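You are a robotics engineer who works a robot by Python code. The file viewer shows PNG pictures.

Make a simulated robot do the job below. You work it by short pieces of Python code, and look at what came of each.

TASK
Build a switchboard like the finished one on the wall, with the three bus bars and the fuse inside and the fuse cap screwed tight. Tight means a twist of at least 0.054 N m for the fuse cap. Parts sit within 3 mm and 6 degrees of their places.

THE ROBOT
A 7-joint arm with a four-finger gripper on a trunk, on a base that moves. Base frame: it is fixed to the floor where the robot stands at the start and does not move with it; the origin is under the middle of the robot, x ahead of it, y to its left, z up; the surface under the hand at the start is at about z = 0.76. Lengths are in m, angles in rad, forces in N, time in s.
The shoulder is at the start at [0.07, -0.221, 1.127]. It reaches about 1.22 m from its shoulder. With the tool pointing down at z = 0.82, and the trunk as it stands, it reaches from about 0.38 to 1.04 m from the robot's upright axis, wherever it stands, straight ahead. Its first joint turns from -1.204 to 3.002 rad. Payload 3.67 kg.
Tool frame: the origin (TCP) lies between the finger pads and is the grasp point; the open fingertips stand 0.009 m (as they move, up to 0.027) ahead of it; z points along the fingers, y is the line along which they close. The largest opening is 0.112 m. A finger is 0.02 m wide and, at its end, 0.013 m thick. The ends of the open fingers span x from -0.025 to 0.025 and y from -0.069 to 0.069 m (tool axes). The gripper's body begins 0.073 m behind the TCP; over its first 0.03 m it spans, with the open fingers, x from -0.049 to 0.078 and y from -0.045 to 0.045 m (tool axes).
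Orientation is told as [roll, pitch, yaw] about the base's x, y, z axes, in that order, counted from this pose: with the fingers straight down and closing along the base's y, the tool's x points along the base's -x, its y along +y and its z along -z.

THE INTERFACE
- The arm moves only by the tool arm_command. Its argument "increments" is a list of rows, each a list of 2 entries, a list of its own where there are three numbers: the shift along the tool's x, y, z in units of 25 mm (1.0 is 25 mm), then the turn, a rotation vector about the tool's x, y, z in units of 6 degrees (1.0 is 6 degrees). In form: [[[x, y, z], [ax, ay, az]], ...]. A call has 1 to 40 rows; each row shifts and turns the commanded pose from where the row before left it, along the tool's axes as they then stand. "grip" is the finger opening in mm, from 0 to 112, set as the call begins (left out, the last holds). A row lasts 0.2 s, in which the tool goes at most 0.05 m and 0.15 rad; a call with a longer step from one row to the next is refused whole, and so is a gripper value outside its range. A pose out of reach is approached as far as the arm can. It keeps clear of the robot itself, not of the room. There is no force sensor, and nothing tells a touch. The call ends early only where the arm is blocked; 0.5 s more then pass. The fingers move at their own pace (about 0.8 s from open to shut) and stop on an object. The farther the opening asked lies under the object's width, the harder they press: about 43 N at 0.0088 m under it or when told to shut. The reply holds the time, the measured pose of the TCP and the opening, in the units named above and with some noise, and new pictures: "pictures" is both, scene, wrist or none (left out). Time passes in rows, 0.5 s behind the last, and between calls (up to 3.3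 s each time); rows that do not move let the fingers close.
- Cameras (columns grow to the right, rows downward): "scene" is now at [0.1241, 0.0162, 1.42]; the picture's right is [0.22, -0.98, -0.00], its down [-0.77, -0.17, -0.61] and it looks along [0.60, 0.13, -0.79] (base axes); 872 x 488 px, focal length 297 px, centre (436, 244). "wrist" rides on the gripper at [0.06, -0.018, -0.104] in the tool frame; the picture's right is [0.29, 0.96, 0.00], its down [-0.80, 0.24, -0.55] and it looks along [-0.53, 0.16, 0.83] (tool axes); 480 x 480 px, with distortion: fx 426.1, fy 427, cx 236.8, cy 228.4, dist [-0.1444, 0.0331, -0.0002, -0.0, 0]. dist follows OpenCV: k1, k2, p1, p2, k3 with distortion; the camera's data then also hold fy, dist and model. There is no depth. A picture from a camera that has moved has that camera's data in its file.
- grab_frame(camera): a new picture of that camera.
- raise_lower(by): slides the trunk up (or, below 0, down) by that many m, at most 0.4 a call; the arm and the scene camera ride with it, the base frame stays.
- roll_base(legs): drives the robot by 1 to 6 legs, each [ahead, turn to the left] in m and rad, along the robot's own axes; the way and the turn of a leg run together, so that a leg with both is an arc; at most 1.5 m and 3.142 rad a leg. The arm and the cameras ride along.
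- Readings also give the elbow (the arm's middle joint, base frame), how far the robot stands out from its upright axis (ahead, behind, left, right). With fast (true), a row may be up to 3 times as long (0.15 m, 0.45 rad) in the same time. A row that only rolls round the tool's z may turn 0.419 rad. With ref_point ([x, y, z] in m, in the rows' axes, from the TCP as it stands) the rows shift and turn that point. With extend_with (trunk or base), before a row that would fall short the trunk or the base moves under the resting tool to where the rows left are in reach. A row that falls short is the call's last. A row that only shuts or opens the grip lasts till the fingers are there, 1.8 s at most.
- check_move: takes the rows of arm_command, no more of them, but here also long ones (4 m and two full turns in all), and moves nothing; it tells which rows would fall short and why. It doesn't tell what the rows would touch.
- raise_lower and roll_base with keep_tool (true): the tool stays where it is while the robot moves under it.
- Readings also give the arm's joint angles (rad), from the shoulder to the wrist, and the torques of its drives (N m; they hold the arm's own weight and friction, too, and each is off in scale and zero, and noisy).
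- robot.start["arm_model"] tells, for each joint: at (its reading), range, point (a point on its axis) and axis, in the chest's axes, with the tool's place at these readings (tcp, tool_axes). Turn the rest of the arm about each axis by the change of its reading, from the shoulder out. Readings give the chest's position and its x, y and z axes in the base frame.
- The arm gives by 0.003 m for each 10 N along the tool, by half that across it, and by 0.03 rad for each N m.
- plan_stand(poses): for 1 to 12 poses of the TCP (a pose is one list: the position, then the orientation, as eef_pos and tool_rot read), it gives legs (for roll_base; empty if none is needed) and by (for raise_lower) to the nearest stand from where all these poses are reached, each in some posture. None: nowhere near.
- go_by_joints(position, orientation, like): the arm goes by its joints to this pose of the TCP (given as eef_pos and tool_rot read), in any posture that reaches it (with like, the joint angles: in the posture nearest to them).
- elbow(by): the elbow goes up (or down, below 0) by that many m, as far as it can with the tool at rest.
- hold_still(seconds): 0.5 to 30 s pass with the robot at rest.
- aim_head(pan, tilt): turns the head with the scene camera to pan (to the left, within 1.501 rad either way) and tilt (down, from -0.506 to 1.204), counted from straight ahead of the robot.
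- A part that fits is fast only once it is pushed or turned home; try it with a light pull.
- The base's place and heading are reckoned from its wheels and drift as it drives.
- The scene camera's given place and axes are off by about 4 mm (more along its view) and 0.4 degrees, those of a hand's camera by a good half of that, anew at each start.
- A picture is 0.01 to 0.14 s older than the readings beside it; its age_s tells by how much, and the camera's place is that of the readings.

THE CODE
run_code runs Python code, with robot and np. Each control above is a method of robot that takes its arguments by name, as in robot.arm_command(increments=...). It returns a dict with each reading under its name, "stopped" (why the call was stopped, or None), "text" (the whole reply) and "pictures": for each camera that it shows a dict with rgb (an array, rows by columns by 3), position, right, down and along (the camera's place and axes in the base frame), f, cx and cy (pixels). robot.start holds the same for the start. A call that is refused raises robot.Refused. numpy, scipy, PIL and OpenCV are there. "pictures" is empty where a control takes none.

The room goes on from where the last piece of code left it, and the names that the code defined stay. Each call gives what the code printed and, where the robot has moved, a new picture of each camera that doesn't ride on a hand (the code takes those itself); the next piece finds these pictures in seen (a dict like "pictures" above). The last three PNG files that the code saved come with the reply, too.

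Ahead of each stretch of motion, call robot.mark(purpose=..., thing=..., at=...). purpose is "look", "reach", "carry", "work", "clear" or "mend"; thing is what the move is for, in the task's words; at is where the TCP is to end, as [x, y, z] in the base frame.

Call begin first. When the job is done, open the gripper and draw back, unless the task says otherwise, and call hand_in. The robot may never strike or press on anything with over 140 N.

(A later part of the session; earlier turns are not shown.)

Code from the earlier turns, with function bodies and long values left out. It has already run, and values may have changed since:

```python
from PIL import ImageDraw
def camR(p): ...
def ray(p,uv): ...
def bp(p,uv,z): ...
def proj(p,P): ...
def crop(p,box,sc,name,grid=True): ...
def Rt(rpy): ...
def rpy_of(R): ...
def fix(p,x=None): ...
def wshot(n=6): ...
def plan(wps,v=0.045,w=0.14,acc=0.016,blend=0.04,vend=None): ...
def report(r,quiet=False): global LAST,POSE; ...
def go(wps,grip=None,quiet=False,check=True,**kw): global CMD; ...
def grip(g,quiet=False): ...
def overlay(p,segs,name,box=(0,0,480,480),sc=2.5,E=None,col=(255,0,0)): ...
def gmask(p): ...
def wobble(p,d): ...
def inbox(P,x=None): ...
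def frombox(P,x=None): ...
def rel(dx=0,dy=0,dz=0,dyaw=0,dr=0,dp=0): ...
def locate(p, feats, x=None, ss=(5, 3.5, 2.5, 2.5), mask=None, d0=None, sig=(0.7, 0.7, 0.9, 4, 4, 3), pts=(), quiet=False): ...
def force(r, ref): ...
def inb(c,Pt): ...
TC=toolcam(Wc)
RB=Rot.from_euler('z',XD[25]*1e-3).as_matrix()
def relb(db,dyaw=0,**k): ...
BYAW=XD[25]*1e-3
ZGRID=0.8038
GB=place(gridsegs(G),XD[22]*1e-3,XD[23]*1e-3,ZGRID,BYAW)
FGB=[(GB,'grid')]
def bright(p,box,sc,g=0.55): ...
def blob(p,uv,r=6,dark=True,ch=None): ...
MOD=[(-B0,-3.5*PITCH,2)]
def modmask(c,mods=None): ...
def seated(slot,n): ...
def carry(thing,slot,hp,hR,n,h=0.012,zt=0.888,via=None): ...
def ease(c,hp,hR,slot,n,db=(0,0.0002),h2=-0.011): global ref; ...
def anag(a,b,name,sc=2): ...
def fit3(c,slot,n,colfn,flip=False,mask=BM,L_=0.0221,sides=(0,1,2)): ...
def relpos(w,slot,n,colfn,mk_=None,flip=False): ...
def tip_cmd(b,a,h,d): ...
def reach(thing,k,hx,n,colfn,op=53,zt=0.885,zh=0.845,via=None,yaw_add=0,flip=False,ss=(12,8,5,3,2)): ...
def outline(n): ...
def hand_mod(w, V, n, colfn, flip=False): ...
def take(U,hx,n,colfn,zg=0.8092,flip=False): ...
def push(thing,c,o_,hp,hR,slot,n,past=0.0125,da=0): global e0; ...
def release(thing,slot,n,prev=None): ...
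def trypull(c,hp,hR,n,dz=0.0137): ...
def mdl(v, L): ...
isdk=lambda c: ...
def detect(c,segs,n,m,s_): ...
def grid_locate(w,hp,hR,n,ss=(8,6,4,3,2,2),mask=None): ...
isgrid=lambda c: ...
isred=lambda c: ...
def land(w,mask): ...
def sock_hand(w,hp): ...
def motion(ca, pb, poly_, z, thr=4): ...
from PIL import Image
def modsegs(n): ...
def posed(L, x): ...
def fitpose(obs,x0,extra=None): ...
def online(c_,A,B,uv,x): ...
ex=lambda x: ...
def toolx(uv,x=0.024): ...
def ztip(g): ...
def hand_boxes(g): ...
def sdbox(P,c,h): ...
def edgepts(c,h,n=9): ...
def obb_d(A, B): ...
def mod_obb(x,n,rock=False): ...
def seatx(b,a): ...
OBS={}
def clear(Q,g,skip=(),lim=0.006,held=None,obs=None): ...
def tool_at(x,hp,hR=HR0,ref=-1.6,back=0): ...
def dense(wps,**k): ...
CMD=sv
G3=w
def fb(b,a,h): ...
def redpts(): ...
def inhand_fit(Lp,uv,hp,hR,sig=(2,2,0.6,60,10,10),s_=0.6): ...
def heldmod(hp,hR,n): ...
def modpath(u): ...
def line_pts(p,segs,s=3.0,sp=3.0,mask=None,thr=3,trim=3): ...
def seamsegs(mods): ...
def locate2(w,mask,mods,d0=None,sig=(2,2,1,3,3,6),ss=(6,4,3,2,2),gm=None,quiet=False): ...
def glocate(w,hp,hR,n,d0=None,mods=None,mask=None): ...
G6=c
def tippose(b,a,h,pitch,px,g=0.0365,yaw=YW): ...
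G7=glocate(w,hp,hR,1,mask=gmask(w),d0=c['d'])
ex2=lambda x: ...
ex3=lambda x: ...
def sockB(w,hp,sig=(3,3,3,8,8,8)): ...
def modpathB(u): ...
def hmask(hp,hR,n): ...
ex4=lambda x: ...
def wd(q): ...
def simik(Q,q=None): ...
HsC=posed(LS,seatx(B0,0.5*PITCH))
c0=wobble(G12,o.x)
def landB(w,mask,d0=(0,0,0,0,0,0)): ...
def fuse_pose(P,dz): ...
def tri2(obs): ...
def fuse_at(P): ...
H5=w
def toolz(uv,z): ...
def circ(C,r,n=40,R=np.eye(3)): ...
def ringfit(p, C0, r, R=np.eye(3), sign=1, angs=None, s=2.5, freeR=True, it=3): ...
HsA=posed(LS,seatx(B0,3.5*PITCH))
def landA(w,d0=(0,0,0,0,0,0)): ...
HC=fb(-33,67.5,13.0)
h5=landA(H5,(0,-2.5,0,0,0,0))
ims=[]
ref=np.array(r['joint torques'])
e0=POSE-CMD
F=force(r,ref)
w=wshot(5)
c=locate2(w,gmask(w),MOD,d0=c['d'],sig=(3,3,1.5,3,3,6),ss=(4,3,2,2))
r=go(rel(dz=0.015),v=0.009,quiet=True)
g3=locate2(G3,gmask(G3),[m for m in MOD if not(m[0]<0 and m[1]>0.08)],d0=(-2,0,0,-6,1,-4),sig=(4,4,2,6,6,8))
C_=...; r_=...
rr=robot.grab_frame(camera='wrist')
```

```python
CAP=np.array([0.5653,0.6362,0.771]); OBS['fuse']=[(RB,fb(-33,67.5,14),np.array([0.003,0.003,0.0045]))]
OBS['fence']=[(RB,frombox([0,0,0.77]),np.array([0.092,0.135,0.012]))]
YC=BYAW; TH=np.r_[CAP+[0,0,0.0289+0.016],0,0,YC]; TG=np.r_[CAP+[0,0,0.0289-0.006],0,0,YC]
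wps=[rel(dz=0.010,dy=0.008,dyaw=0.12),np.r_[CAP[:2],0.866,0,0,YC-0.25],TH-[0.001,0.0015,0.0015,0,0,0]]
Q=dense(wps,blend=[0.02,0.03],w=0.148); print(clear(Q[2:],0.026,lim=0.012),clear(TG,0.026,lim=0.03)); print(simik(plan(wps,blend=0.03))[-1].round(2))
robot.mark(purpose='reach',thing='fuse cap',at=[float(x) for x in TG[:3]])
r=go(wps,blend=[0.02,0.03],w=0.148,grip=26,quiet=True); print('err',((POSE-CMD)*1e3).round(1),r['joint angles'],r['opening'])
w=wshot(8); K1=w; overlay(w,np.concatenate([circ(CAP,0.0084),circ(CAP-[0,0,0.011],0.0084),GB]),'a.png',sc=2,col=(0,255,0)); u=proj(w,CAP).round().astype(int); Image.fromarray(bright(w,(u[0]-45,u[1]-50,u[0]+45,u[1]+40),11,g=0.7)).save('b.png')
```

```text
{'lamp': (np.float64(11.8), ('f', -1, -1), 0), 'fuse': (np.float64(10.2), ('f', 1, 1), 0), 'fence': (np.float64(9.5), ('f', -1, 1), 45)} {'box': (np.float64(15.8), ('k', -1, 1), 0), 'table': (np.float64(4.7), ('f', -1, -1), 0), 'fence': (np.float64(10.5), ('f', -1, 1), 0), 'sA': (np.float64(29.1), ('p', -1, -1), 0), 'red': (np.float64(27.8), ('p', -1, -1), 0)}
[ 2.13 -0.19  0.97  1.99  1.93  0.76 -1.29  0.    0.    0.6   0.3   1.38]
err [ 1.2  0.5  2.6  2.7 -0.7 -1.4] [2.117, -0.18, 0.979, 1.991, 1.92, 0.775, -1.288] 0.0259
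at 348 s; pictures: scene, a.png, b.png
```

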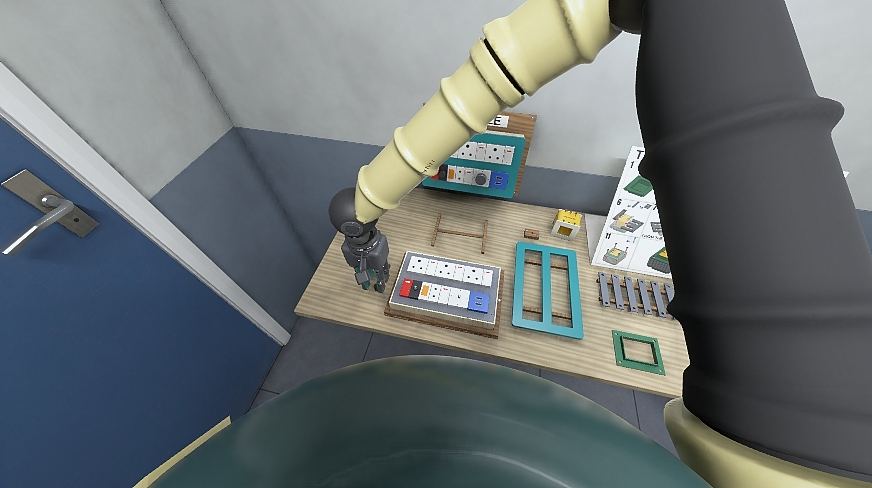

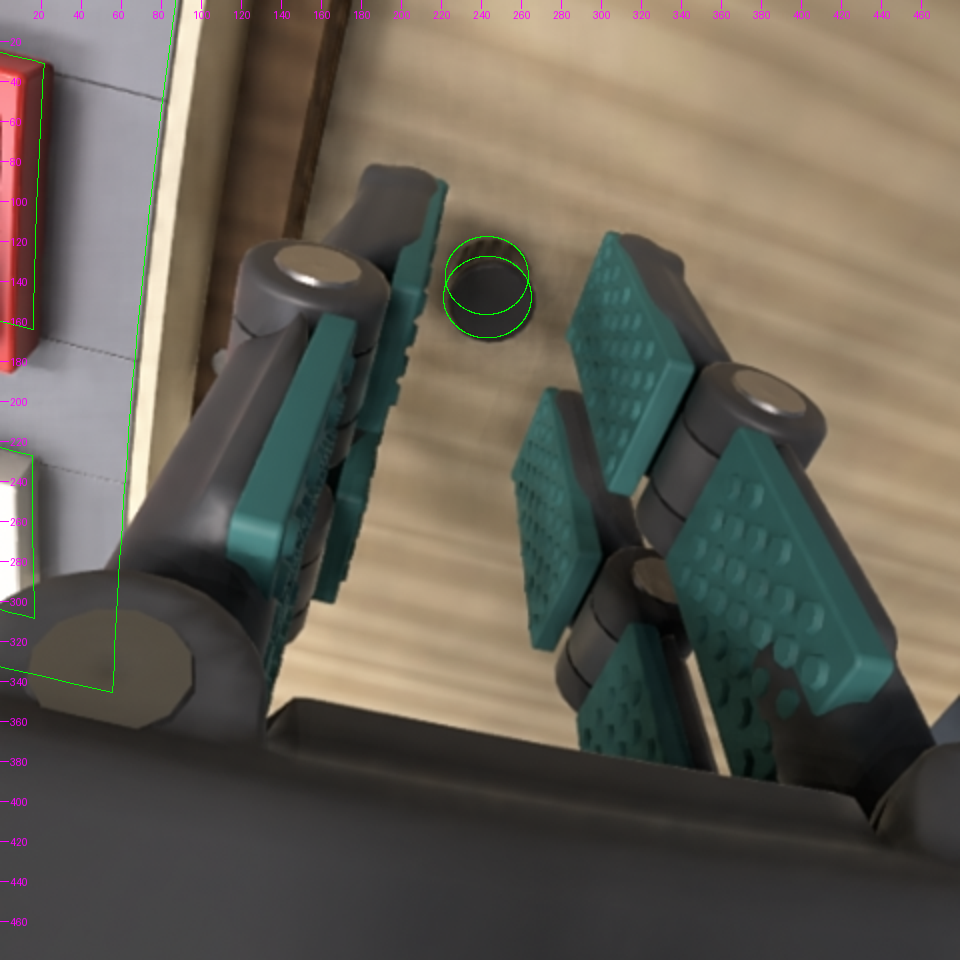

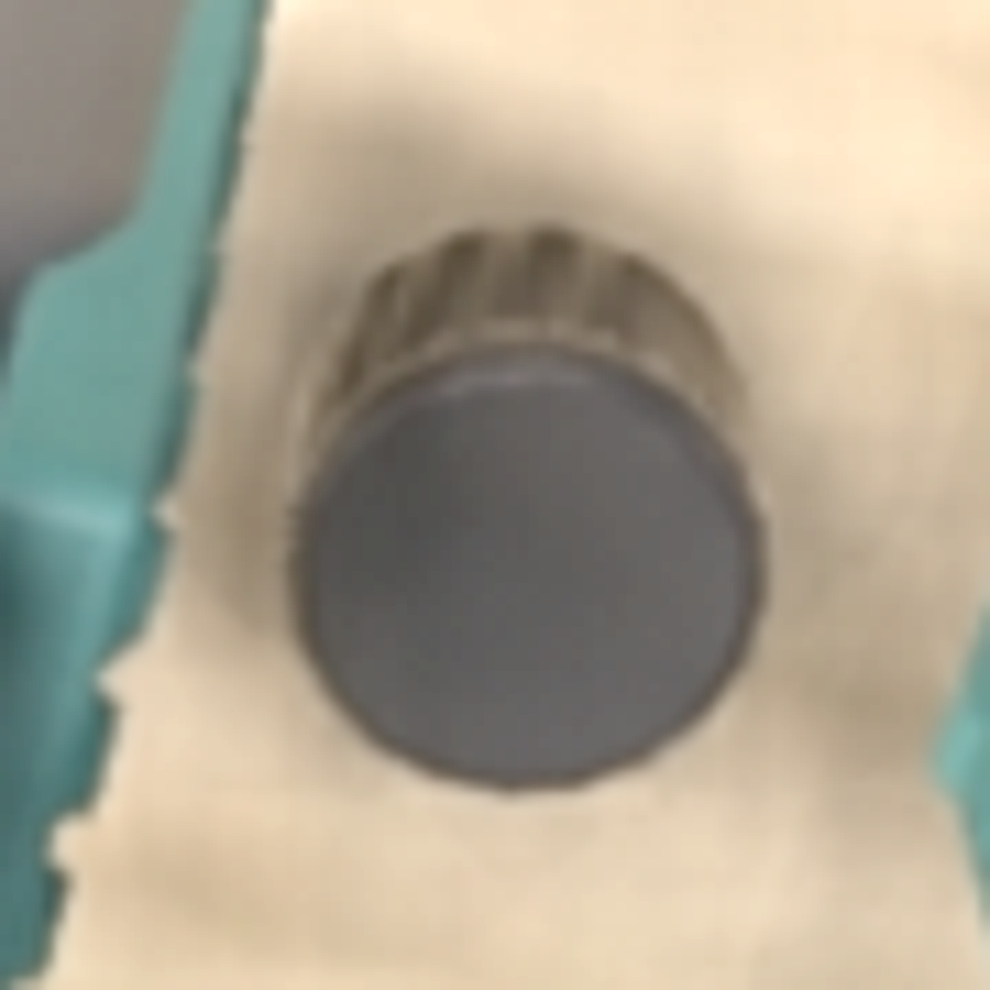

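```python
k1=locate2(K1,gmask(K1),MOD,sig=(2,2,1,3,3,6))
def tooly(uv,y):
    d=np.array(ray(TC,uv)).reshape(-1,3); o=np.array(TC['position']); return np.squeeze(o+d*((y-o[1])/d[:,1])[:,None])
for u in[(303.5,115),(282.3,167),(272,193),(255,235)]: print(u,(tooly(u,0.013)*1e3).round(1),(toolz(u,0.028)*1e3).round(1))
for z in(0.770,0.771,0.772):
    C_,r_=ringfit(K1,bp(K1,(245,150),z),0.0083,angs=np.arange(-100,101,10)); print(z,C_,r_,K1['R'].T@(C_-K1['t'])*1e3,'bottom edge',proj(K1,C_*[1,1,0]+[-r_,0,0.76]))
crop(K1,(240,100,330,250),7,'a.png')
```

```text
wobble [-0.7 -0.4 -0.4  0.2  0.9  1.6] 88 88 40 40 {1: 0.0, 3: -0.0, 5: 0.1} tcp box [-24.4 170.4 816.6] [ 0.0028  0.0002 -0.062 ]
(303.5, 115) [25.1 13.  25.8] [24.5 13.6 28. ]
(282.3, 167) [ 5.5 13.  26.9] [ 5.  13.3 28. ]
(272, 193) [-5.2 13.  27. ] [-5.7 13.2 28. ]
(255, 235) [-24.5  13.   27.7] [-24.7  13.1  28. ]
0.77 [0.5665 0.6373 0.77  ] 0.00839386295918869 [-0.8053  2.0402 46.9987] bottom edge [249.9584 121.6861]
0.771 [0.5661 0.6372 0.771 ] 0.008332537423523821 [-0.4142  1.8913 45.998 ] bottom edge [249.8549 120.816 ]
0.772 [0.5657 0.6371 0.772 ] 0.00827830513597351 [ 0.007   1.7551 44.9974] bottom edge [249.8091 119.8668]
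at 348 s; pictures: a.png
```

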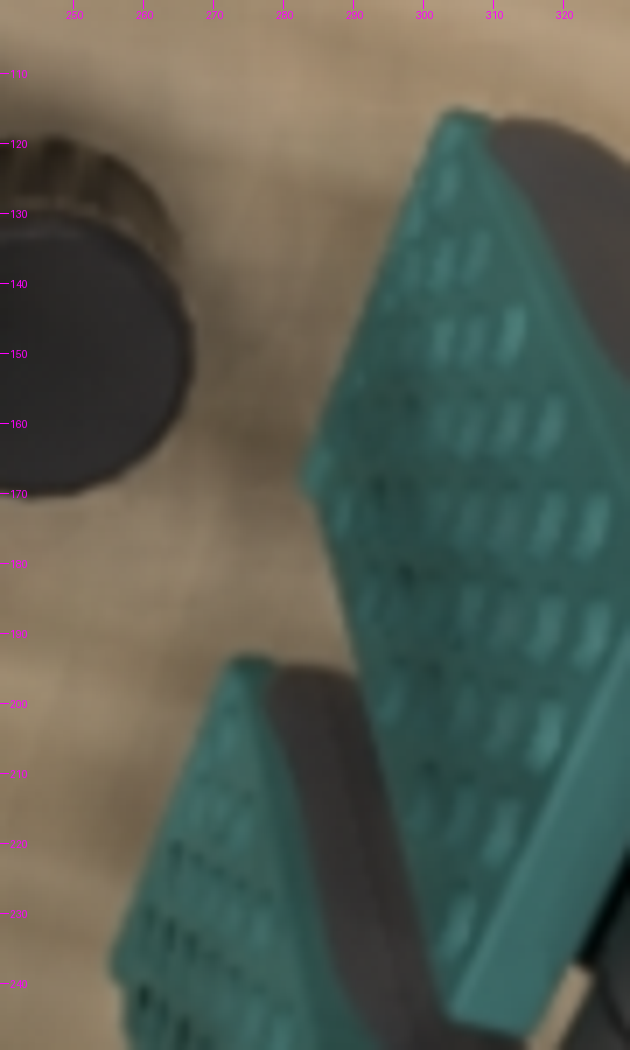

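```python
hc=np.array([0.0001,0.0002,0.0222]); dl=np.array([0.0,0.00176,0.0448])-hc; Rm=K1['R']
Tm=CMD.copy(); Tm[:3]+=Rm@(dl*[1,1,0.35]); T=CMD.copy(); T[:3]+=Rm@dl
r=go([Tm,T],v=0.012,blend=0.004,quiet=True); print(POSE,r['opening'])
w=wshot(8); K2=w; k2=locate2(w,gmask(w),MOD,sig=(2,2,1,3,3,6)); zt_=(k2['R'].T@(np.r_[CAP[:2],0.7718]-k2['t']))[2]; print(zt_)
tc=dict(TC,rgb=w['rgb']); C_,r_=ringfit(tc,[0,0,zt_],0.0083,angs=np.arange(100,261,10),s=4); print(C_*1e3,r_*1e3)
overlay(tc,np.concatenate([circ(C_,r_),circ(C_+[0,0,0.0118],r_)]),'a.png',box=(195,120,305,220),sc=9,col=(0,255,0))
```

```text
[ 0.5652  0.637   0.7928  0.0023  0.001  -0.0643] 0.0259
wobble [-0.2 -0.2  0.2 -0.2  0.2  1.7] 93 93 22 22 {1: -0.0, 3: -0.0, 5: -0.0} tcp box [-24.1 172.2 793. ] [ 0.0021  0.0012 -0.0626]
0.021197190588067974
[ 0.1124  0.12   21.1972] 7.981039780001977
at 349 s; pictures: scene, a.png
```

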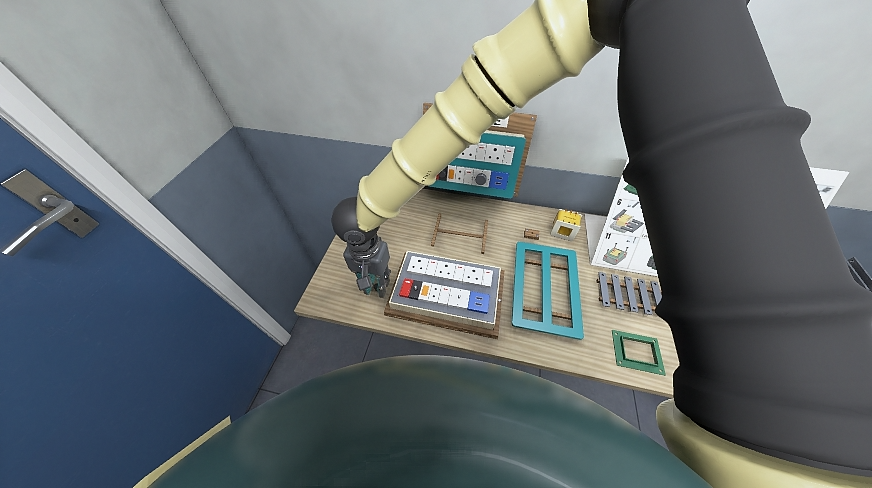

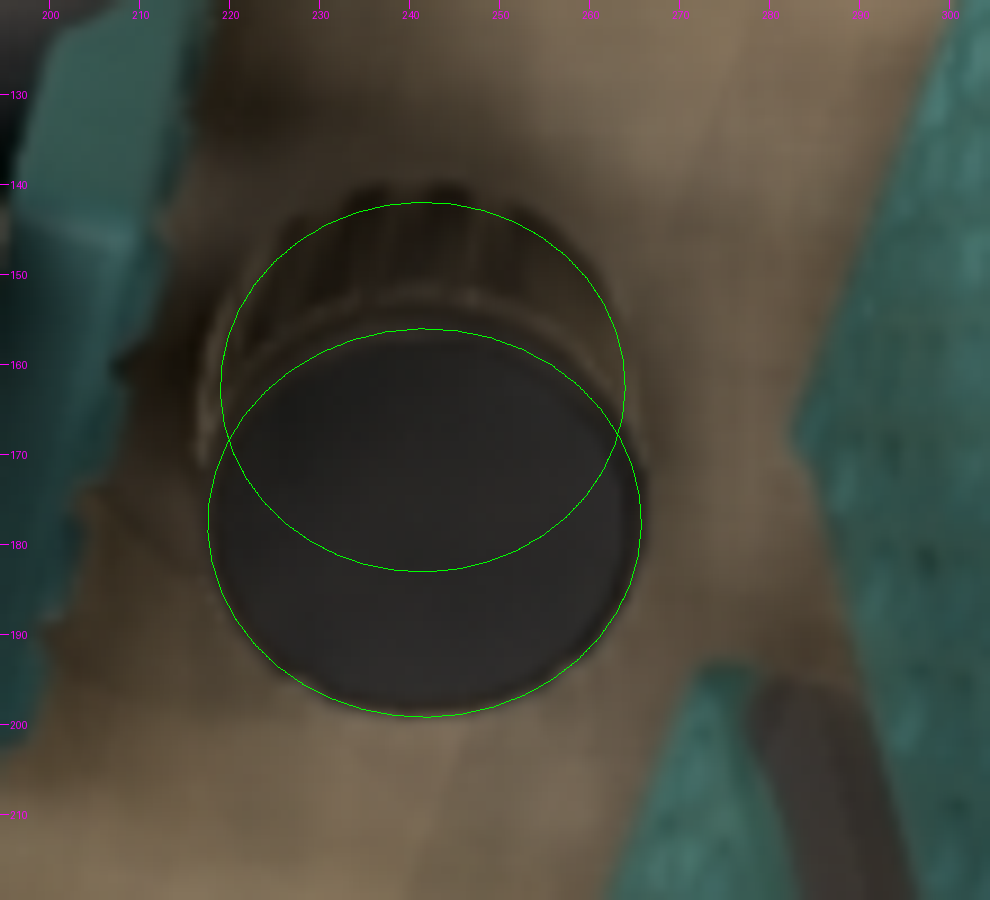

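```python
r=grip(11.0,quiet=True); print(r['opening'],POSE,r['joint torques']); w=wshot(8); K3=w
Image.fromarray(np.concatenate([bright(K2,(205,120,285,220),8,g=0.55),bright(K3,(205,120,285,220),8,g=0.55)],1)).save('a.png')
```

```text
0.0134 [ 0.5654  0.637   0.7929  0.0022  0.001  -0.0642] [35.98, 12.72, 7.22, -5.18, -0.12, -0.06, 0.36]
at 350 s; pictures: scene, a.png
```

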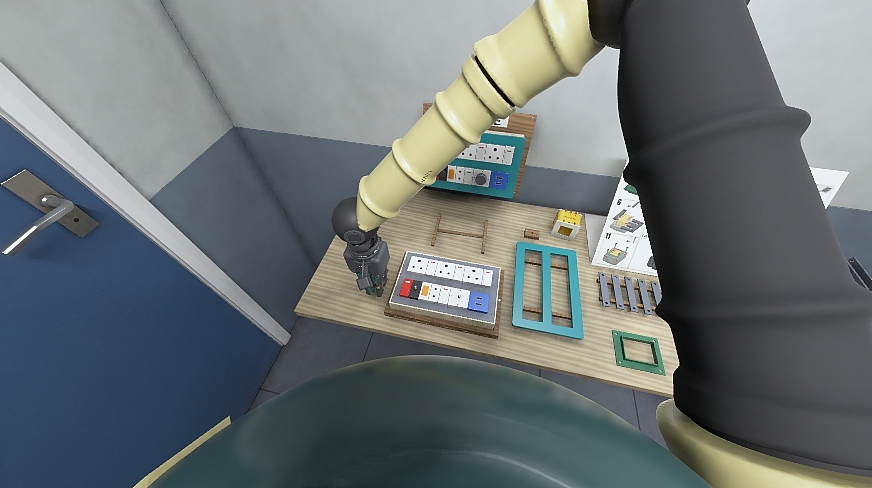

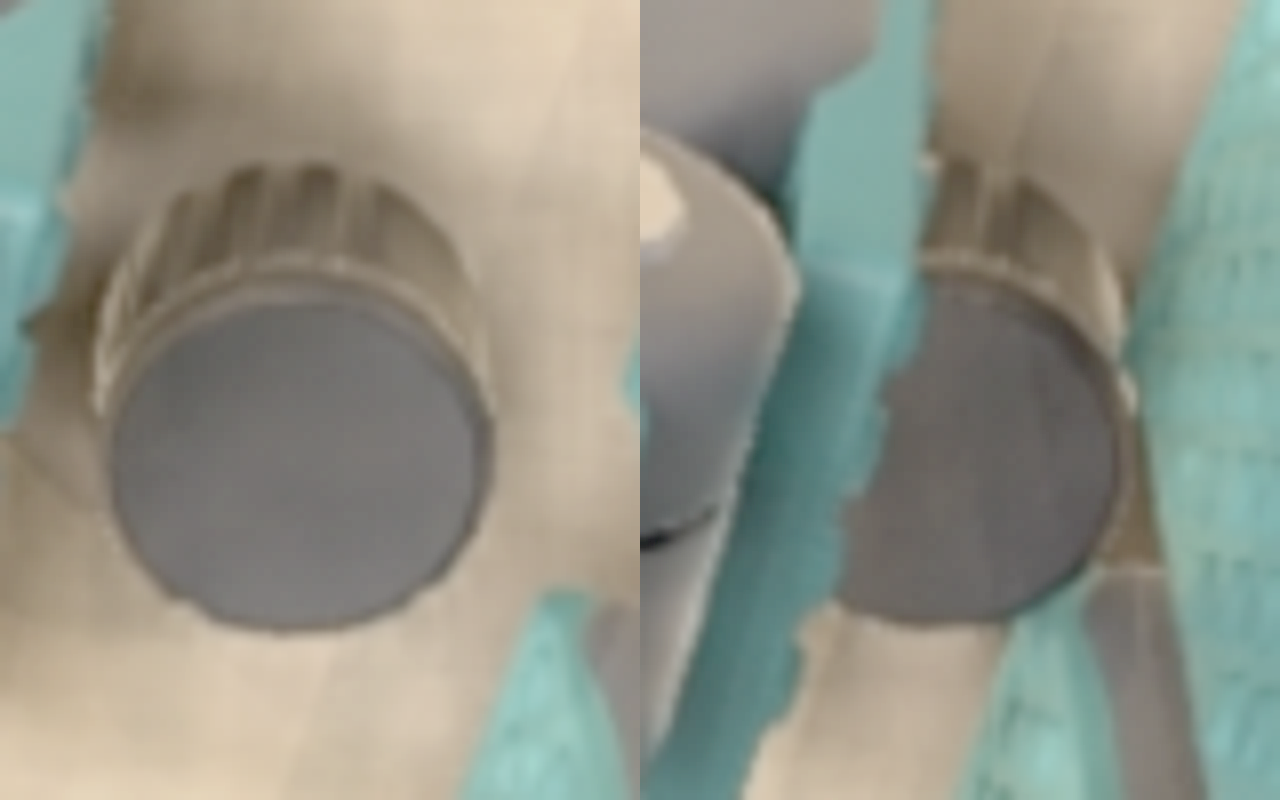

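```python
hc=np.array([0.0005,-0.0001,0.0212]); HCAP=0.0118
def cap_at(h,yaw): return np.r_[fb(-33,67.5,h)-Rt([0,0,yaw])@(hc+[0,0,HCAP]),0,0,yaw]
Y0=1.3; H=cap_at(23,Y0)
wps=[np.r_[CMD[:2],0.868,0,0,CMD[5]+0.35],np.r_[H[:2],0.868,0,0,Y0-0.1],H-[0.001,0.001,0.002,0,0,0]]
Q=dense(wps,blend=[0.035,0.012],w=0.148); print(clear(Q[2:],0.0134,lim=0.010,held=[(np.eye(3),hc+[0,0,0.006],np.array([0.0084,0.0084,0.006]))])); sk=simik(plan(wps,blend=0.03)); print(sk[-1].round(2))
Y0=min(1.45,Y0+(sk[-1][6]+2.86)); H=cap_at(23,Y0); wps=[np.r_[CMD[:2],0.868,0,0,CMD[5]+0.35],np.r_[H[:2],0.868,0,0,Y0-0.1],H-[0.001,0.001,0.002,0,0,0]]; print(Y0)
robot.mark(purpose='carry',thing='fuse cap',at=[float(x) for x in cap_at(11,Y0)[:3]])
r=go(wps,blend=[0.035,0.012],w=0.148,vend=(0.005,0.01),quiet=True); print('err',((POSE-CMD)*1e3).round(1),r['joint angles'],r['opening'],r['joint torques'])
w=wshot(8); K4=w; overlay(w,np.concatenate([seated((b,a),n) for b,a,n in MOD]+[GB]),'a.png',sc=2.5)
Image.fromarray(np.concatenate([bright(K3,(205,110,285,220),8,g=0.55),bright(K4,(205,110,285,220),8,g=0.55)],1)).save('b.png')
```

```text
{'table': (np.float64(2.3), ('held', 0), 0), 'fuse': (np.float64(2.3), ('held', 0), 39), 'collar': (np.float64(8.4), ('held', 0), 39), 'lamp': (np.float64(9.3), ('held', 0), 39)}
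[ 2.06  0.1   1.06  2.2   1.76  0.94 -2.59  0.    0.    0.62  0.15  1.36]
1.45
err [ 1.9 -0.3  1.  -0.4  3.9 -0.9] [2.046, 0.11, 1.079, 2.199, 1.752, 0.967, -2.744] 0.0134 [36.94, 6.07, 9.29, -3.66, -0.09, 0.13, 0.39]
at 353 s; pictures: scene, a.png, b.png
```

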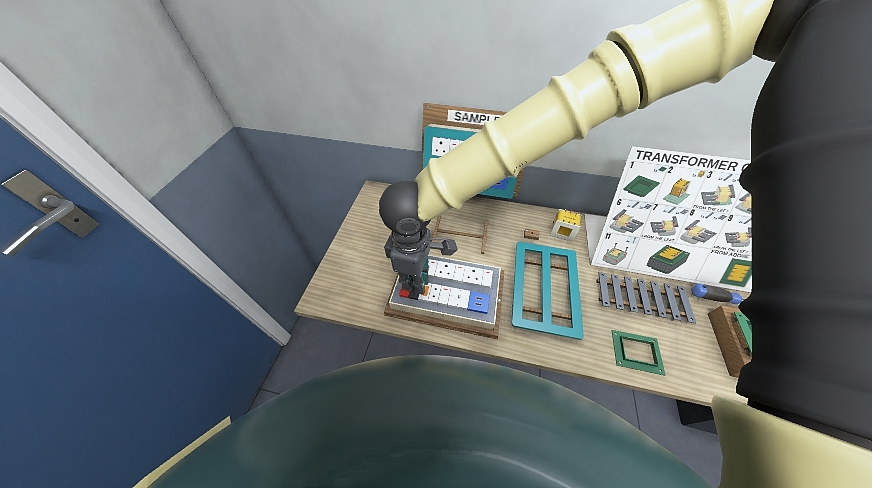

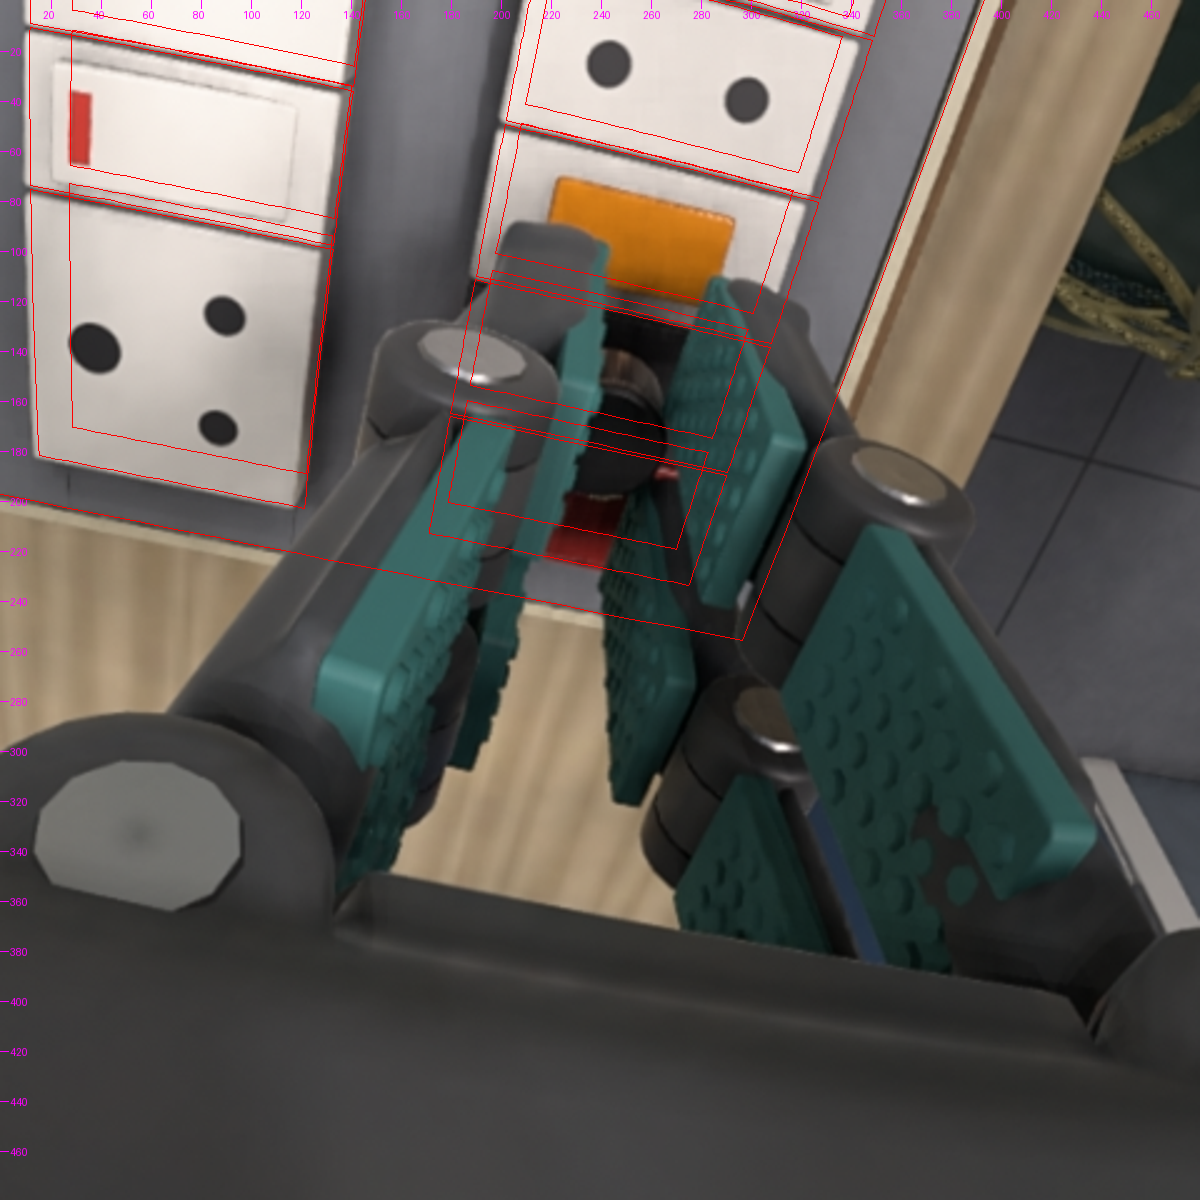

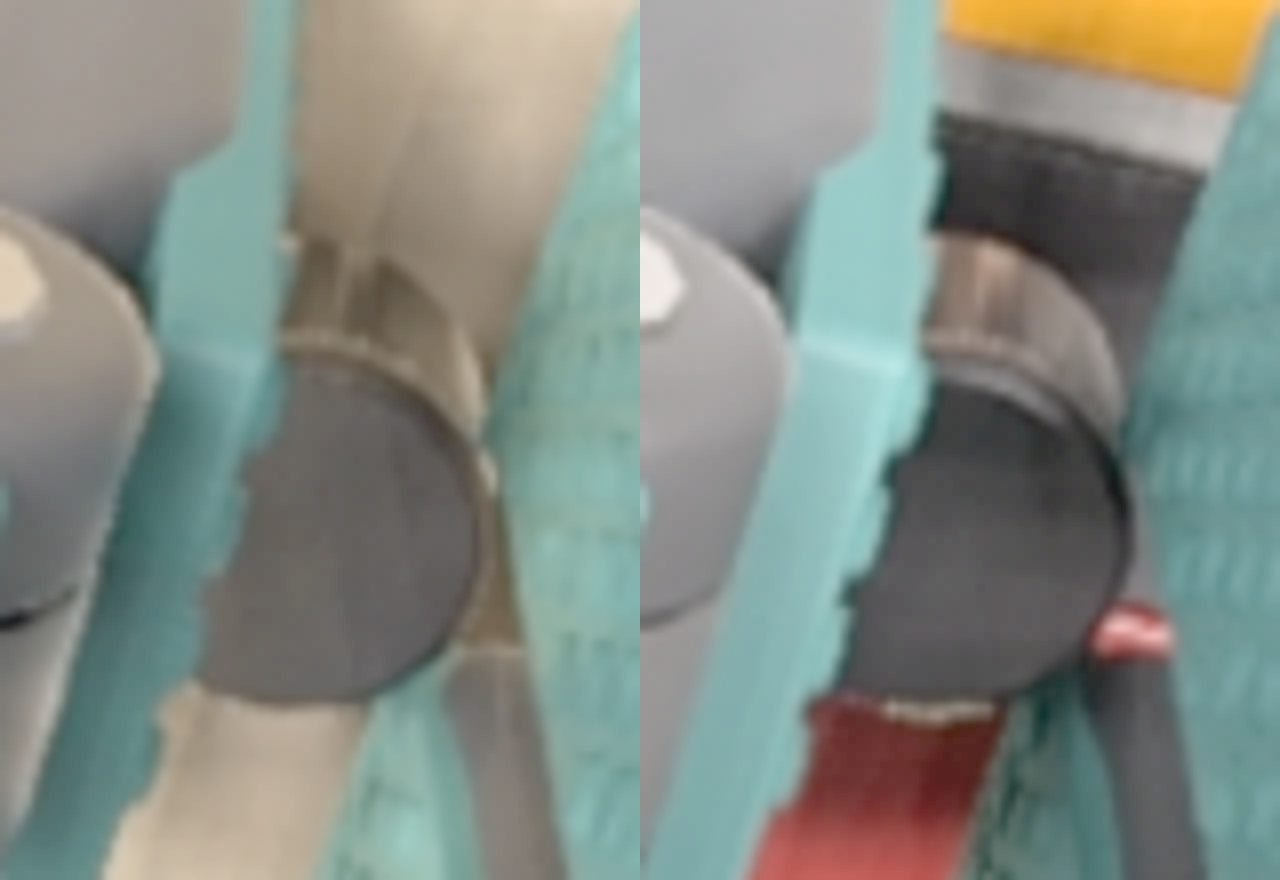

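```python
def landA2(w,d0=(0,0,0,0,0,0),sig=(3,3,1.5,3,3,6)):
    c=wobble(fix(w),np.array(d0,float)); m=gmask(w); P=[]
    for X in np.r_[HsA,HsC]:
        cc=(X-c['position'])@camR(c)
        if np.hypot(cc[0],cc[1])/cc[2]>0.9: continue
        x=proj(c,X)
        if x.min()>18 and x.max()<461 and c['rgb'][int(x[1])-14:int(x[1])+15,int(x[0])-14:int(x[0])+15].mean()>110: P.append((X,blob(c,x,15)))
    c1=locate(w,FGB,ss=(4,3,2),mask=m|modmask(c),sig=sig,d0=d0,pts=P*3,quiet=True)
    c2=locate2(w,m,MOD,d0=c1['d'],sig=sig,ss=(3,2,2)); return c1,c2,len(P)
c1,c,n_=landA2(K4); print(n_,c1['d'].round(1))
tc=dict(TC,rgb=K4['rgb'])
for z in(0.0330,0.0342): 
    Cb,r_=ringfit(tc,[0.0004,0,z],0.00835,sign=-1,angs=np.arange(-75,11,8),freeR=False,s=3); print('cap bottom',Cb*1e3)
hc=np.array([0.0005,-0.0001,0.0222])
for cc_ in(c1,c): print((inb(cc_,hc+[0,0,HCAP])-[-0.033,0.0675,ZGRID])*1e3,rpy_of(cc_['R']))
overlay(c,np.concatenate([GB,seamsegs(MOD),circ(c['t']+c['R']@(hc+[0,0,HCAP]),0.00835)]),'a.png',E=c['E'][0],box=(0,0,420,270),sc=3.3)
```

```text
wobble [-1.1 -0.4 -0.1 -0.1  0.8  0.6] 53 53 130 129 {5: -0.2, 10: 0.0, 11: 0.0, 12: 0.0, 14: 0.0} tcp box [-33.4  66.2 858.7] [0.0004 0.0041 1.4497]
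3 [-1.2 -1.3  0.1  1.3  0.6  1.2]
cap bottom [ 0.8527  0.4815 33.    ]
cap bottom [ 0.3998  0.5452 34.2   ]
[-0.3226 -2.4042 21.0272] [0.0003 0.0027 1.4502]
[-0.3202 -1.9201 20.8825] [0.0004 0.0041 1.4497]
at 353 s; pictures: a.png
```

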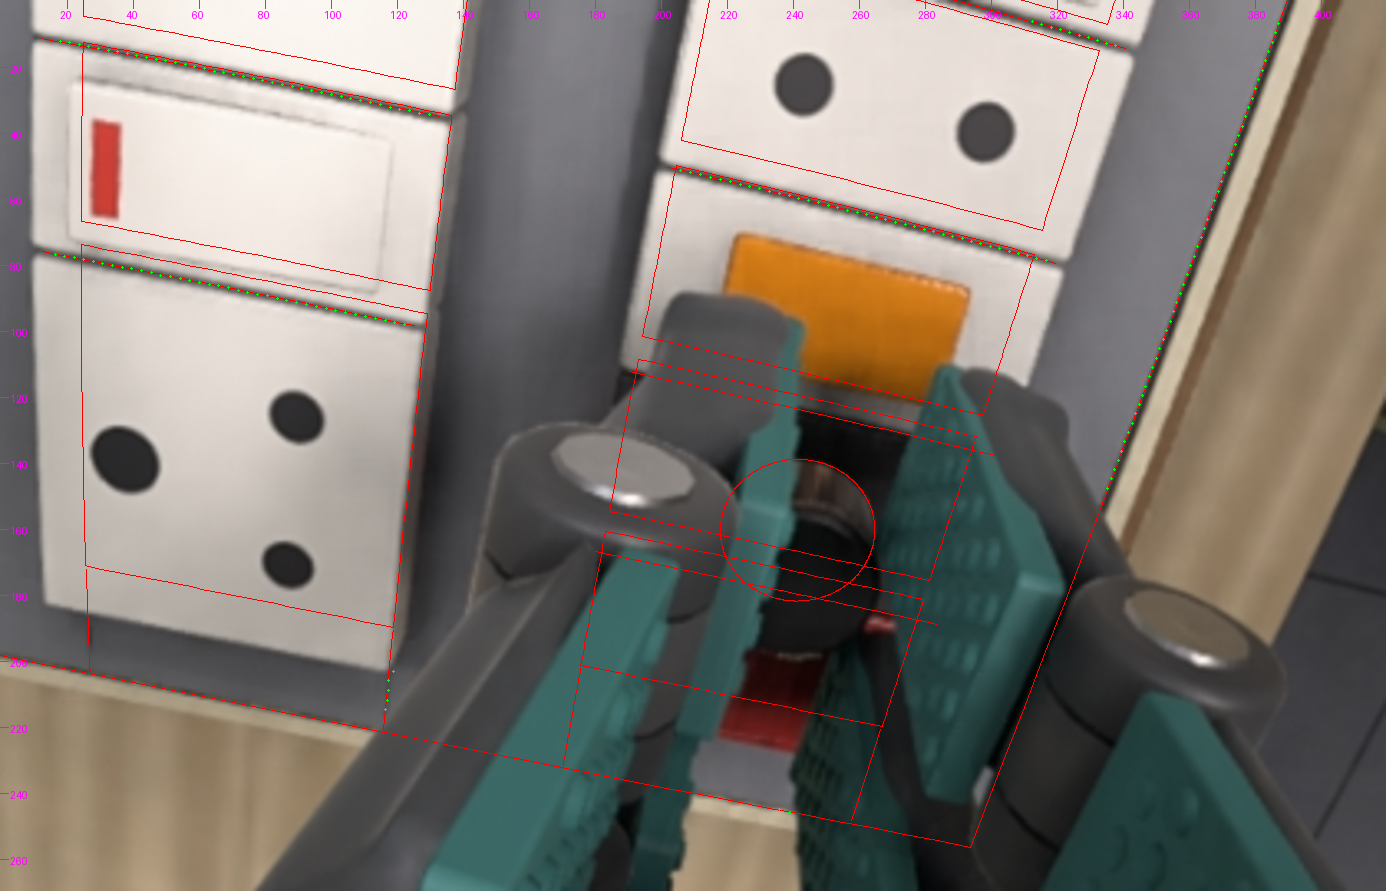

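```python
hc=np.array([0.0005,0.0002,0.0222])
ref=np.array(LAST['joint torques']); e0=POSE-CMD
r=go([relb([0.0006,0.0021,-0.0012]),relb([0.0006,0.0021,-0.0062])],v=0.005,blend=0.001,quiet=True); print('derr',((POSE-CMD-e0)*1e3).round(1),force(r,ref),r['opening'])
def capnow(c0_):
    w=wshot(8); c1,c,n_=landA2(w,c0_['d']); o=np.mean([(inb(cc_,hc+[0,0,HCAP])-[-0.033,0.0675,ZGRID]) for cc_ in(c1,c)],0); print('cap bottom off',(o*1e3).round(2),n_); return w,c,o
K5,c,o_=capnow(c)
Image.fromarray(np.concatenate([bright(K4,(205,110,285,220),8,g=0.55),bright(K5,(205,110,285,220),8,g=0.55)],1)).save('b.png')
```

```text
derr [ 0.2 -0.7  1.   0.9  2.3 -0.8] [-0.54 -0.38 -0.8  -0.01 -0.24 -0.05] 0.0134
wobble [-1.2 -0.8 -1.1  2.5  0.7 -1.8] 66 66 127 127 {5: 0.1, 10: -0.2, 11: 0.2, 12: 0.0, 14: 0.0} tcp box [-32.6  67.9 852.5] [0.0015 0.0038 1.4465]
cap bottom off [ 0.   -0.43 14.63] 3
at 354 s; pictures: scene, b.png
```

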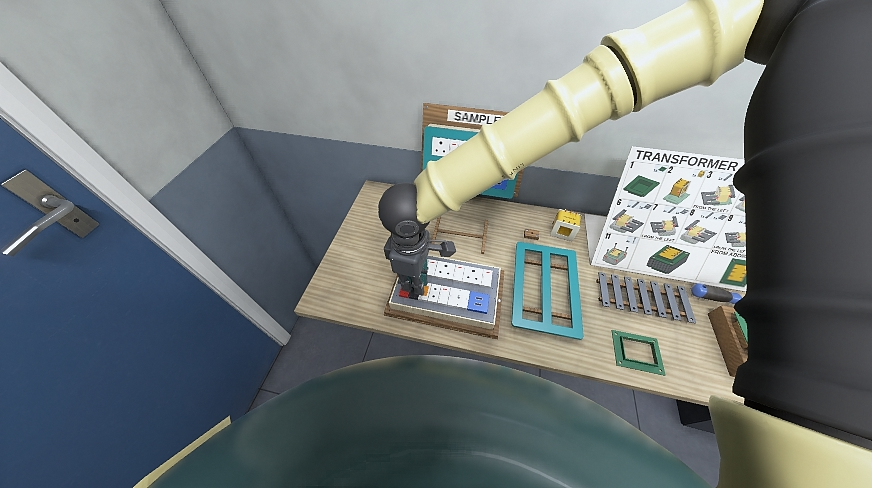

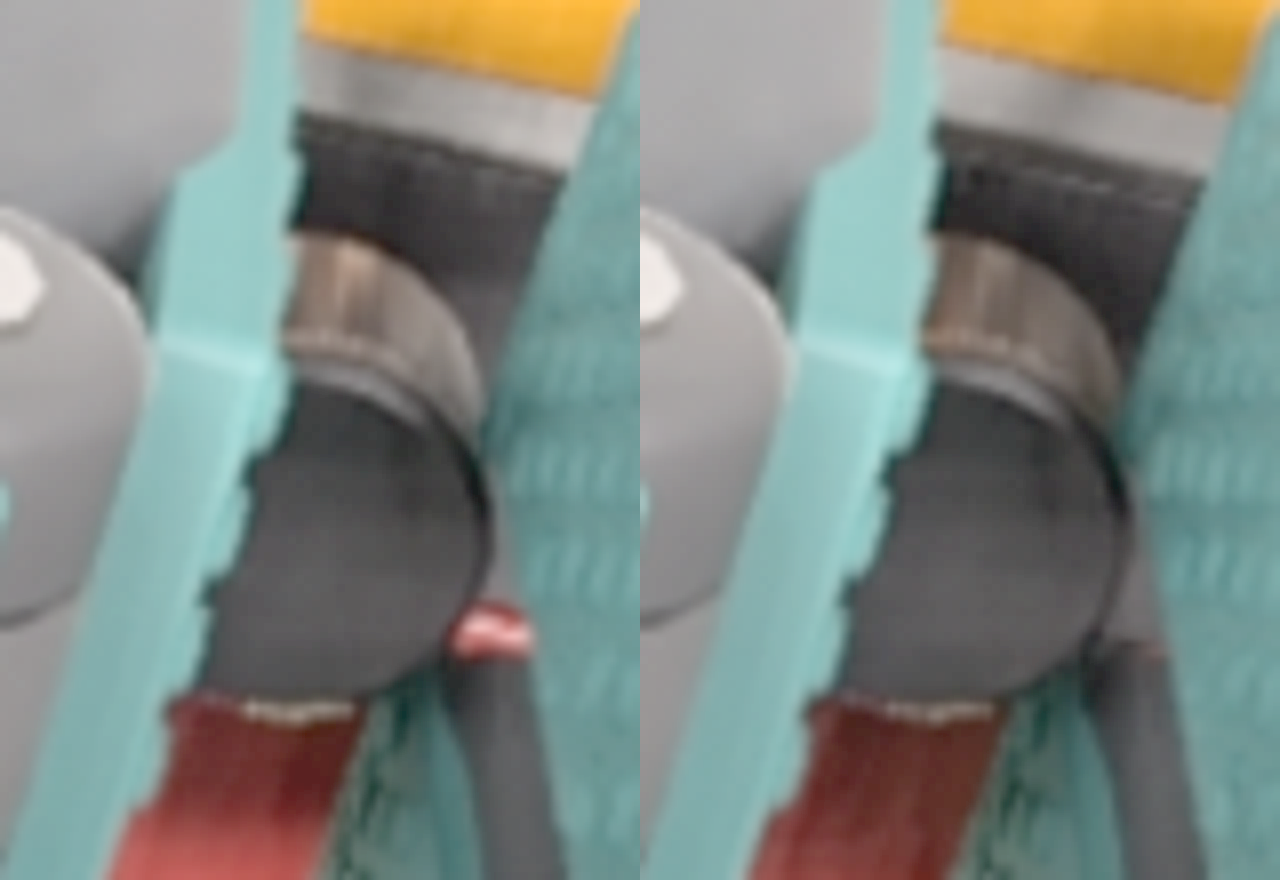

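```python
ref=np.array(LAST['joint torques']); e0=POSE-CMD
r=go([relb([0,0.0003,-0.001]),relb([0,0.0003,-0.0048])],v=0.004,blend=0.0005,quiet=True); print('derr',((POSE-CMD-e0)*1e3).round(1),force(r,ref),r['opening'])
K6,c,o_=capnow(c)
Image.fromarray(np.concatenate([bright(K5,(205,110,285,220),8,g=0.55),bright(K6,(205,110,285,220),8,g=0.55)],1)).save('b.png')
```

```text
derr [-0.6  0.3  2.2 -1.9  0.8 -1.2] [-2.24 -5.06 10.77 -0.06  0.26  0.06] 0.0134
wobble [-1.  -0.6  0.4  0.2  0.8 -0.6] 55 55 131 131 {5: -0.5, 10: -0.0, 11: 0.0, 12: -0.0, 14: 0.0, 15: -0.2} tcp box [-32.9  68.2 851.4] [-0.0006  0.0068  1.4465]
cap bottom off [-0.14 -0.42 13.83] 3
at 354 s; pictures: scene, b.png
```

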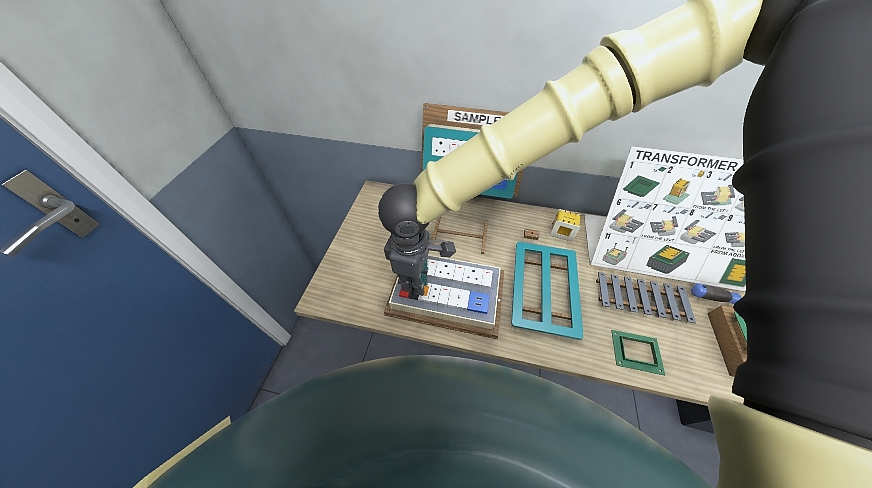

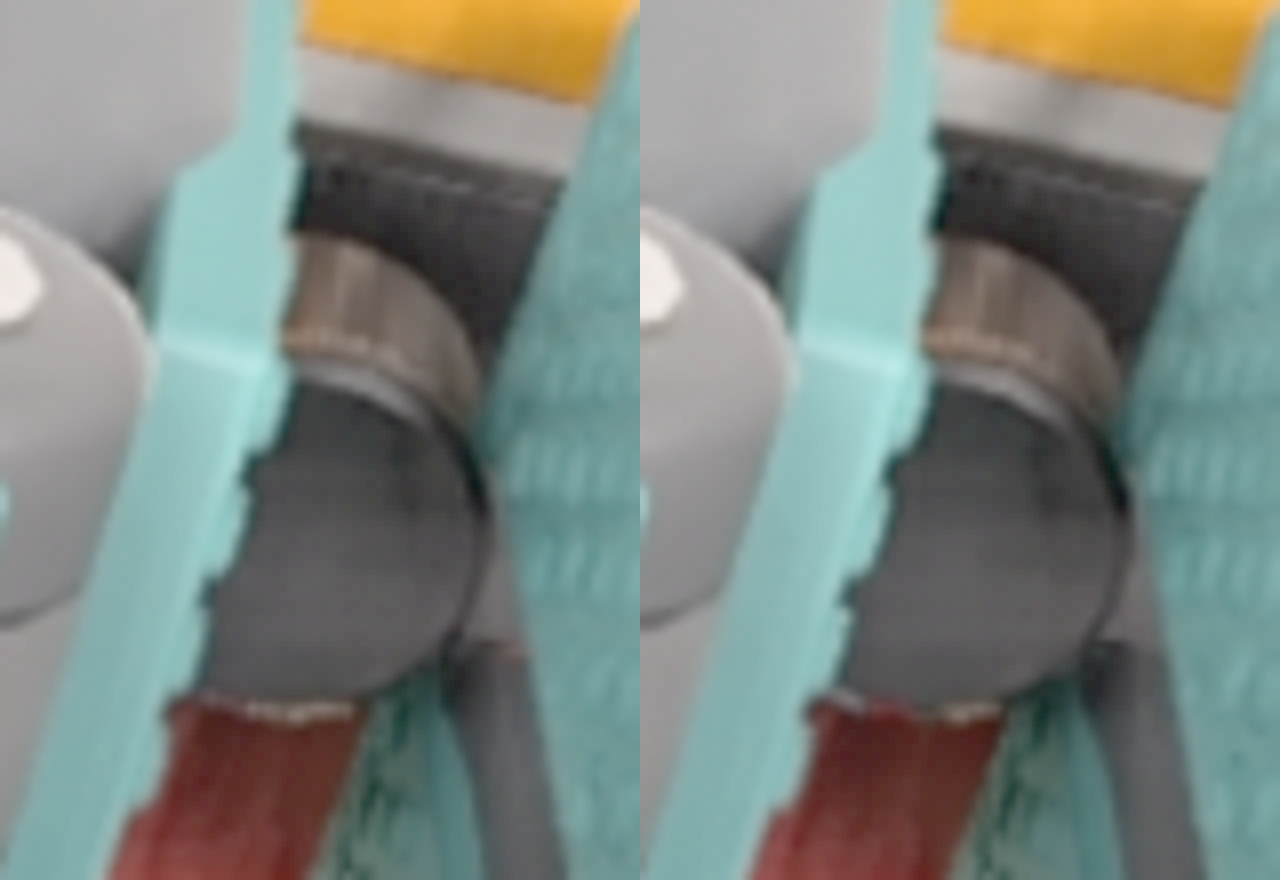

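```python
robot.mark(purpose='work',thing='fuse cap',at=[float(x) for x in POSE[:3]-[0,0,0.003]])
CAPLOG=[]
def screw(da,dz=0.0,w=0.148):
    P=CMD[:3]+Rt(CMD[3:])@(hc*[1,1,0]); n=max(1,int(abs(da)/0.5)); wps=[]
    for k in range(1,n+1):
        y=CMD[5]+da*k/n; wps.append(np.r_[P-Rt([0,0,y])@(hc*[1,1,0])+[0,0,dz*k/n],CMD[3:5],y])
    r=go(wps,w=w,acc=0.03,quiet=True); F=force(r,ref); CAPLOG.append((CMD[5],POSE[2],r['joint torques'][6],F[2]))
    print('yaw',round(CMD[5],2),'j7',r['joint angles'][6],'err',((POSE-CMD-e0)*1e3).round(1),'t7',r['joint torques'][6],'F',F[:3],'open',r['opening'],'z',POSE[2]); return r
def capview(c0_):
    w=wshot(8); cs=[locate2(w,gmask(w),MOD,d0=d_,sig=(3,3,1.5,3,3,6),quiet=True) for d_ in(c0_['d'],np.zeros(6),(0,-1.5,0,0,0,0),(-1.5,0,0,0,0,0))]; c=max(cs,key=lambda c:c['score'])
    print('wobble',c['d'].round(1),c['score'],len(c['E'][0]),'cap bottom off',((inb(c,hc+[0,0,HCAP])-[-0.033,0.0675,ZGRID])*1e3).round(2)); return w,c
r=screw(-np.pi/2); K7,c=capview(c)
Image.fromarray(np.concatenate([bright(K6,(205,110,285,220),8,g=0.55),bright(K7,(205,110,285,220),8,g=0.55)],1)).save('b.png'); overlay(c,np.concatenate([GB,seamsegs(MOD)]),'a.png',E=c['E'][0],sc=2)
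```

```text
yaw -0.12 j7 -1.206 err [-1.1  1.9  1.6 -0.8 -6.8  2.8] t7 0.28 F [-5.57 -1.74  8.41] open 0.0135 z 0.8503327733452112
wobble [ 0.1 -1.6  0.5  1.3  2.4  0.9] 262 262 cap bottom off [-0.12  1.02 13.06]
at 357 s; pictures: scene, b.png, a.png
```

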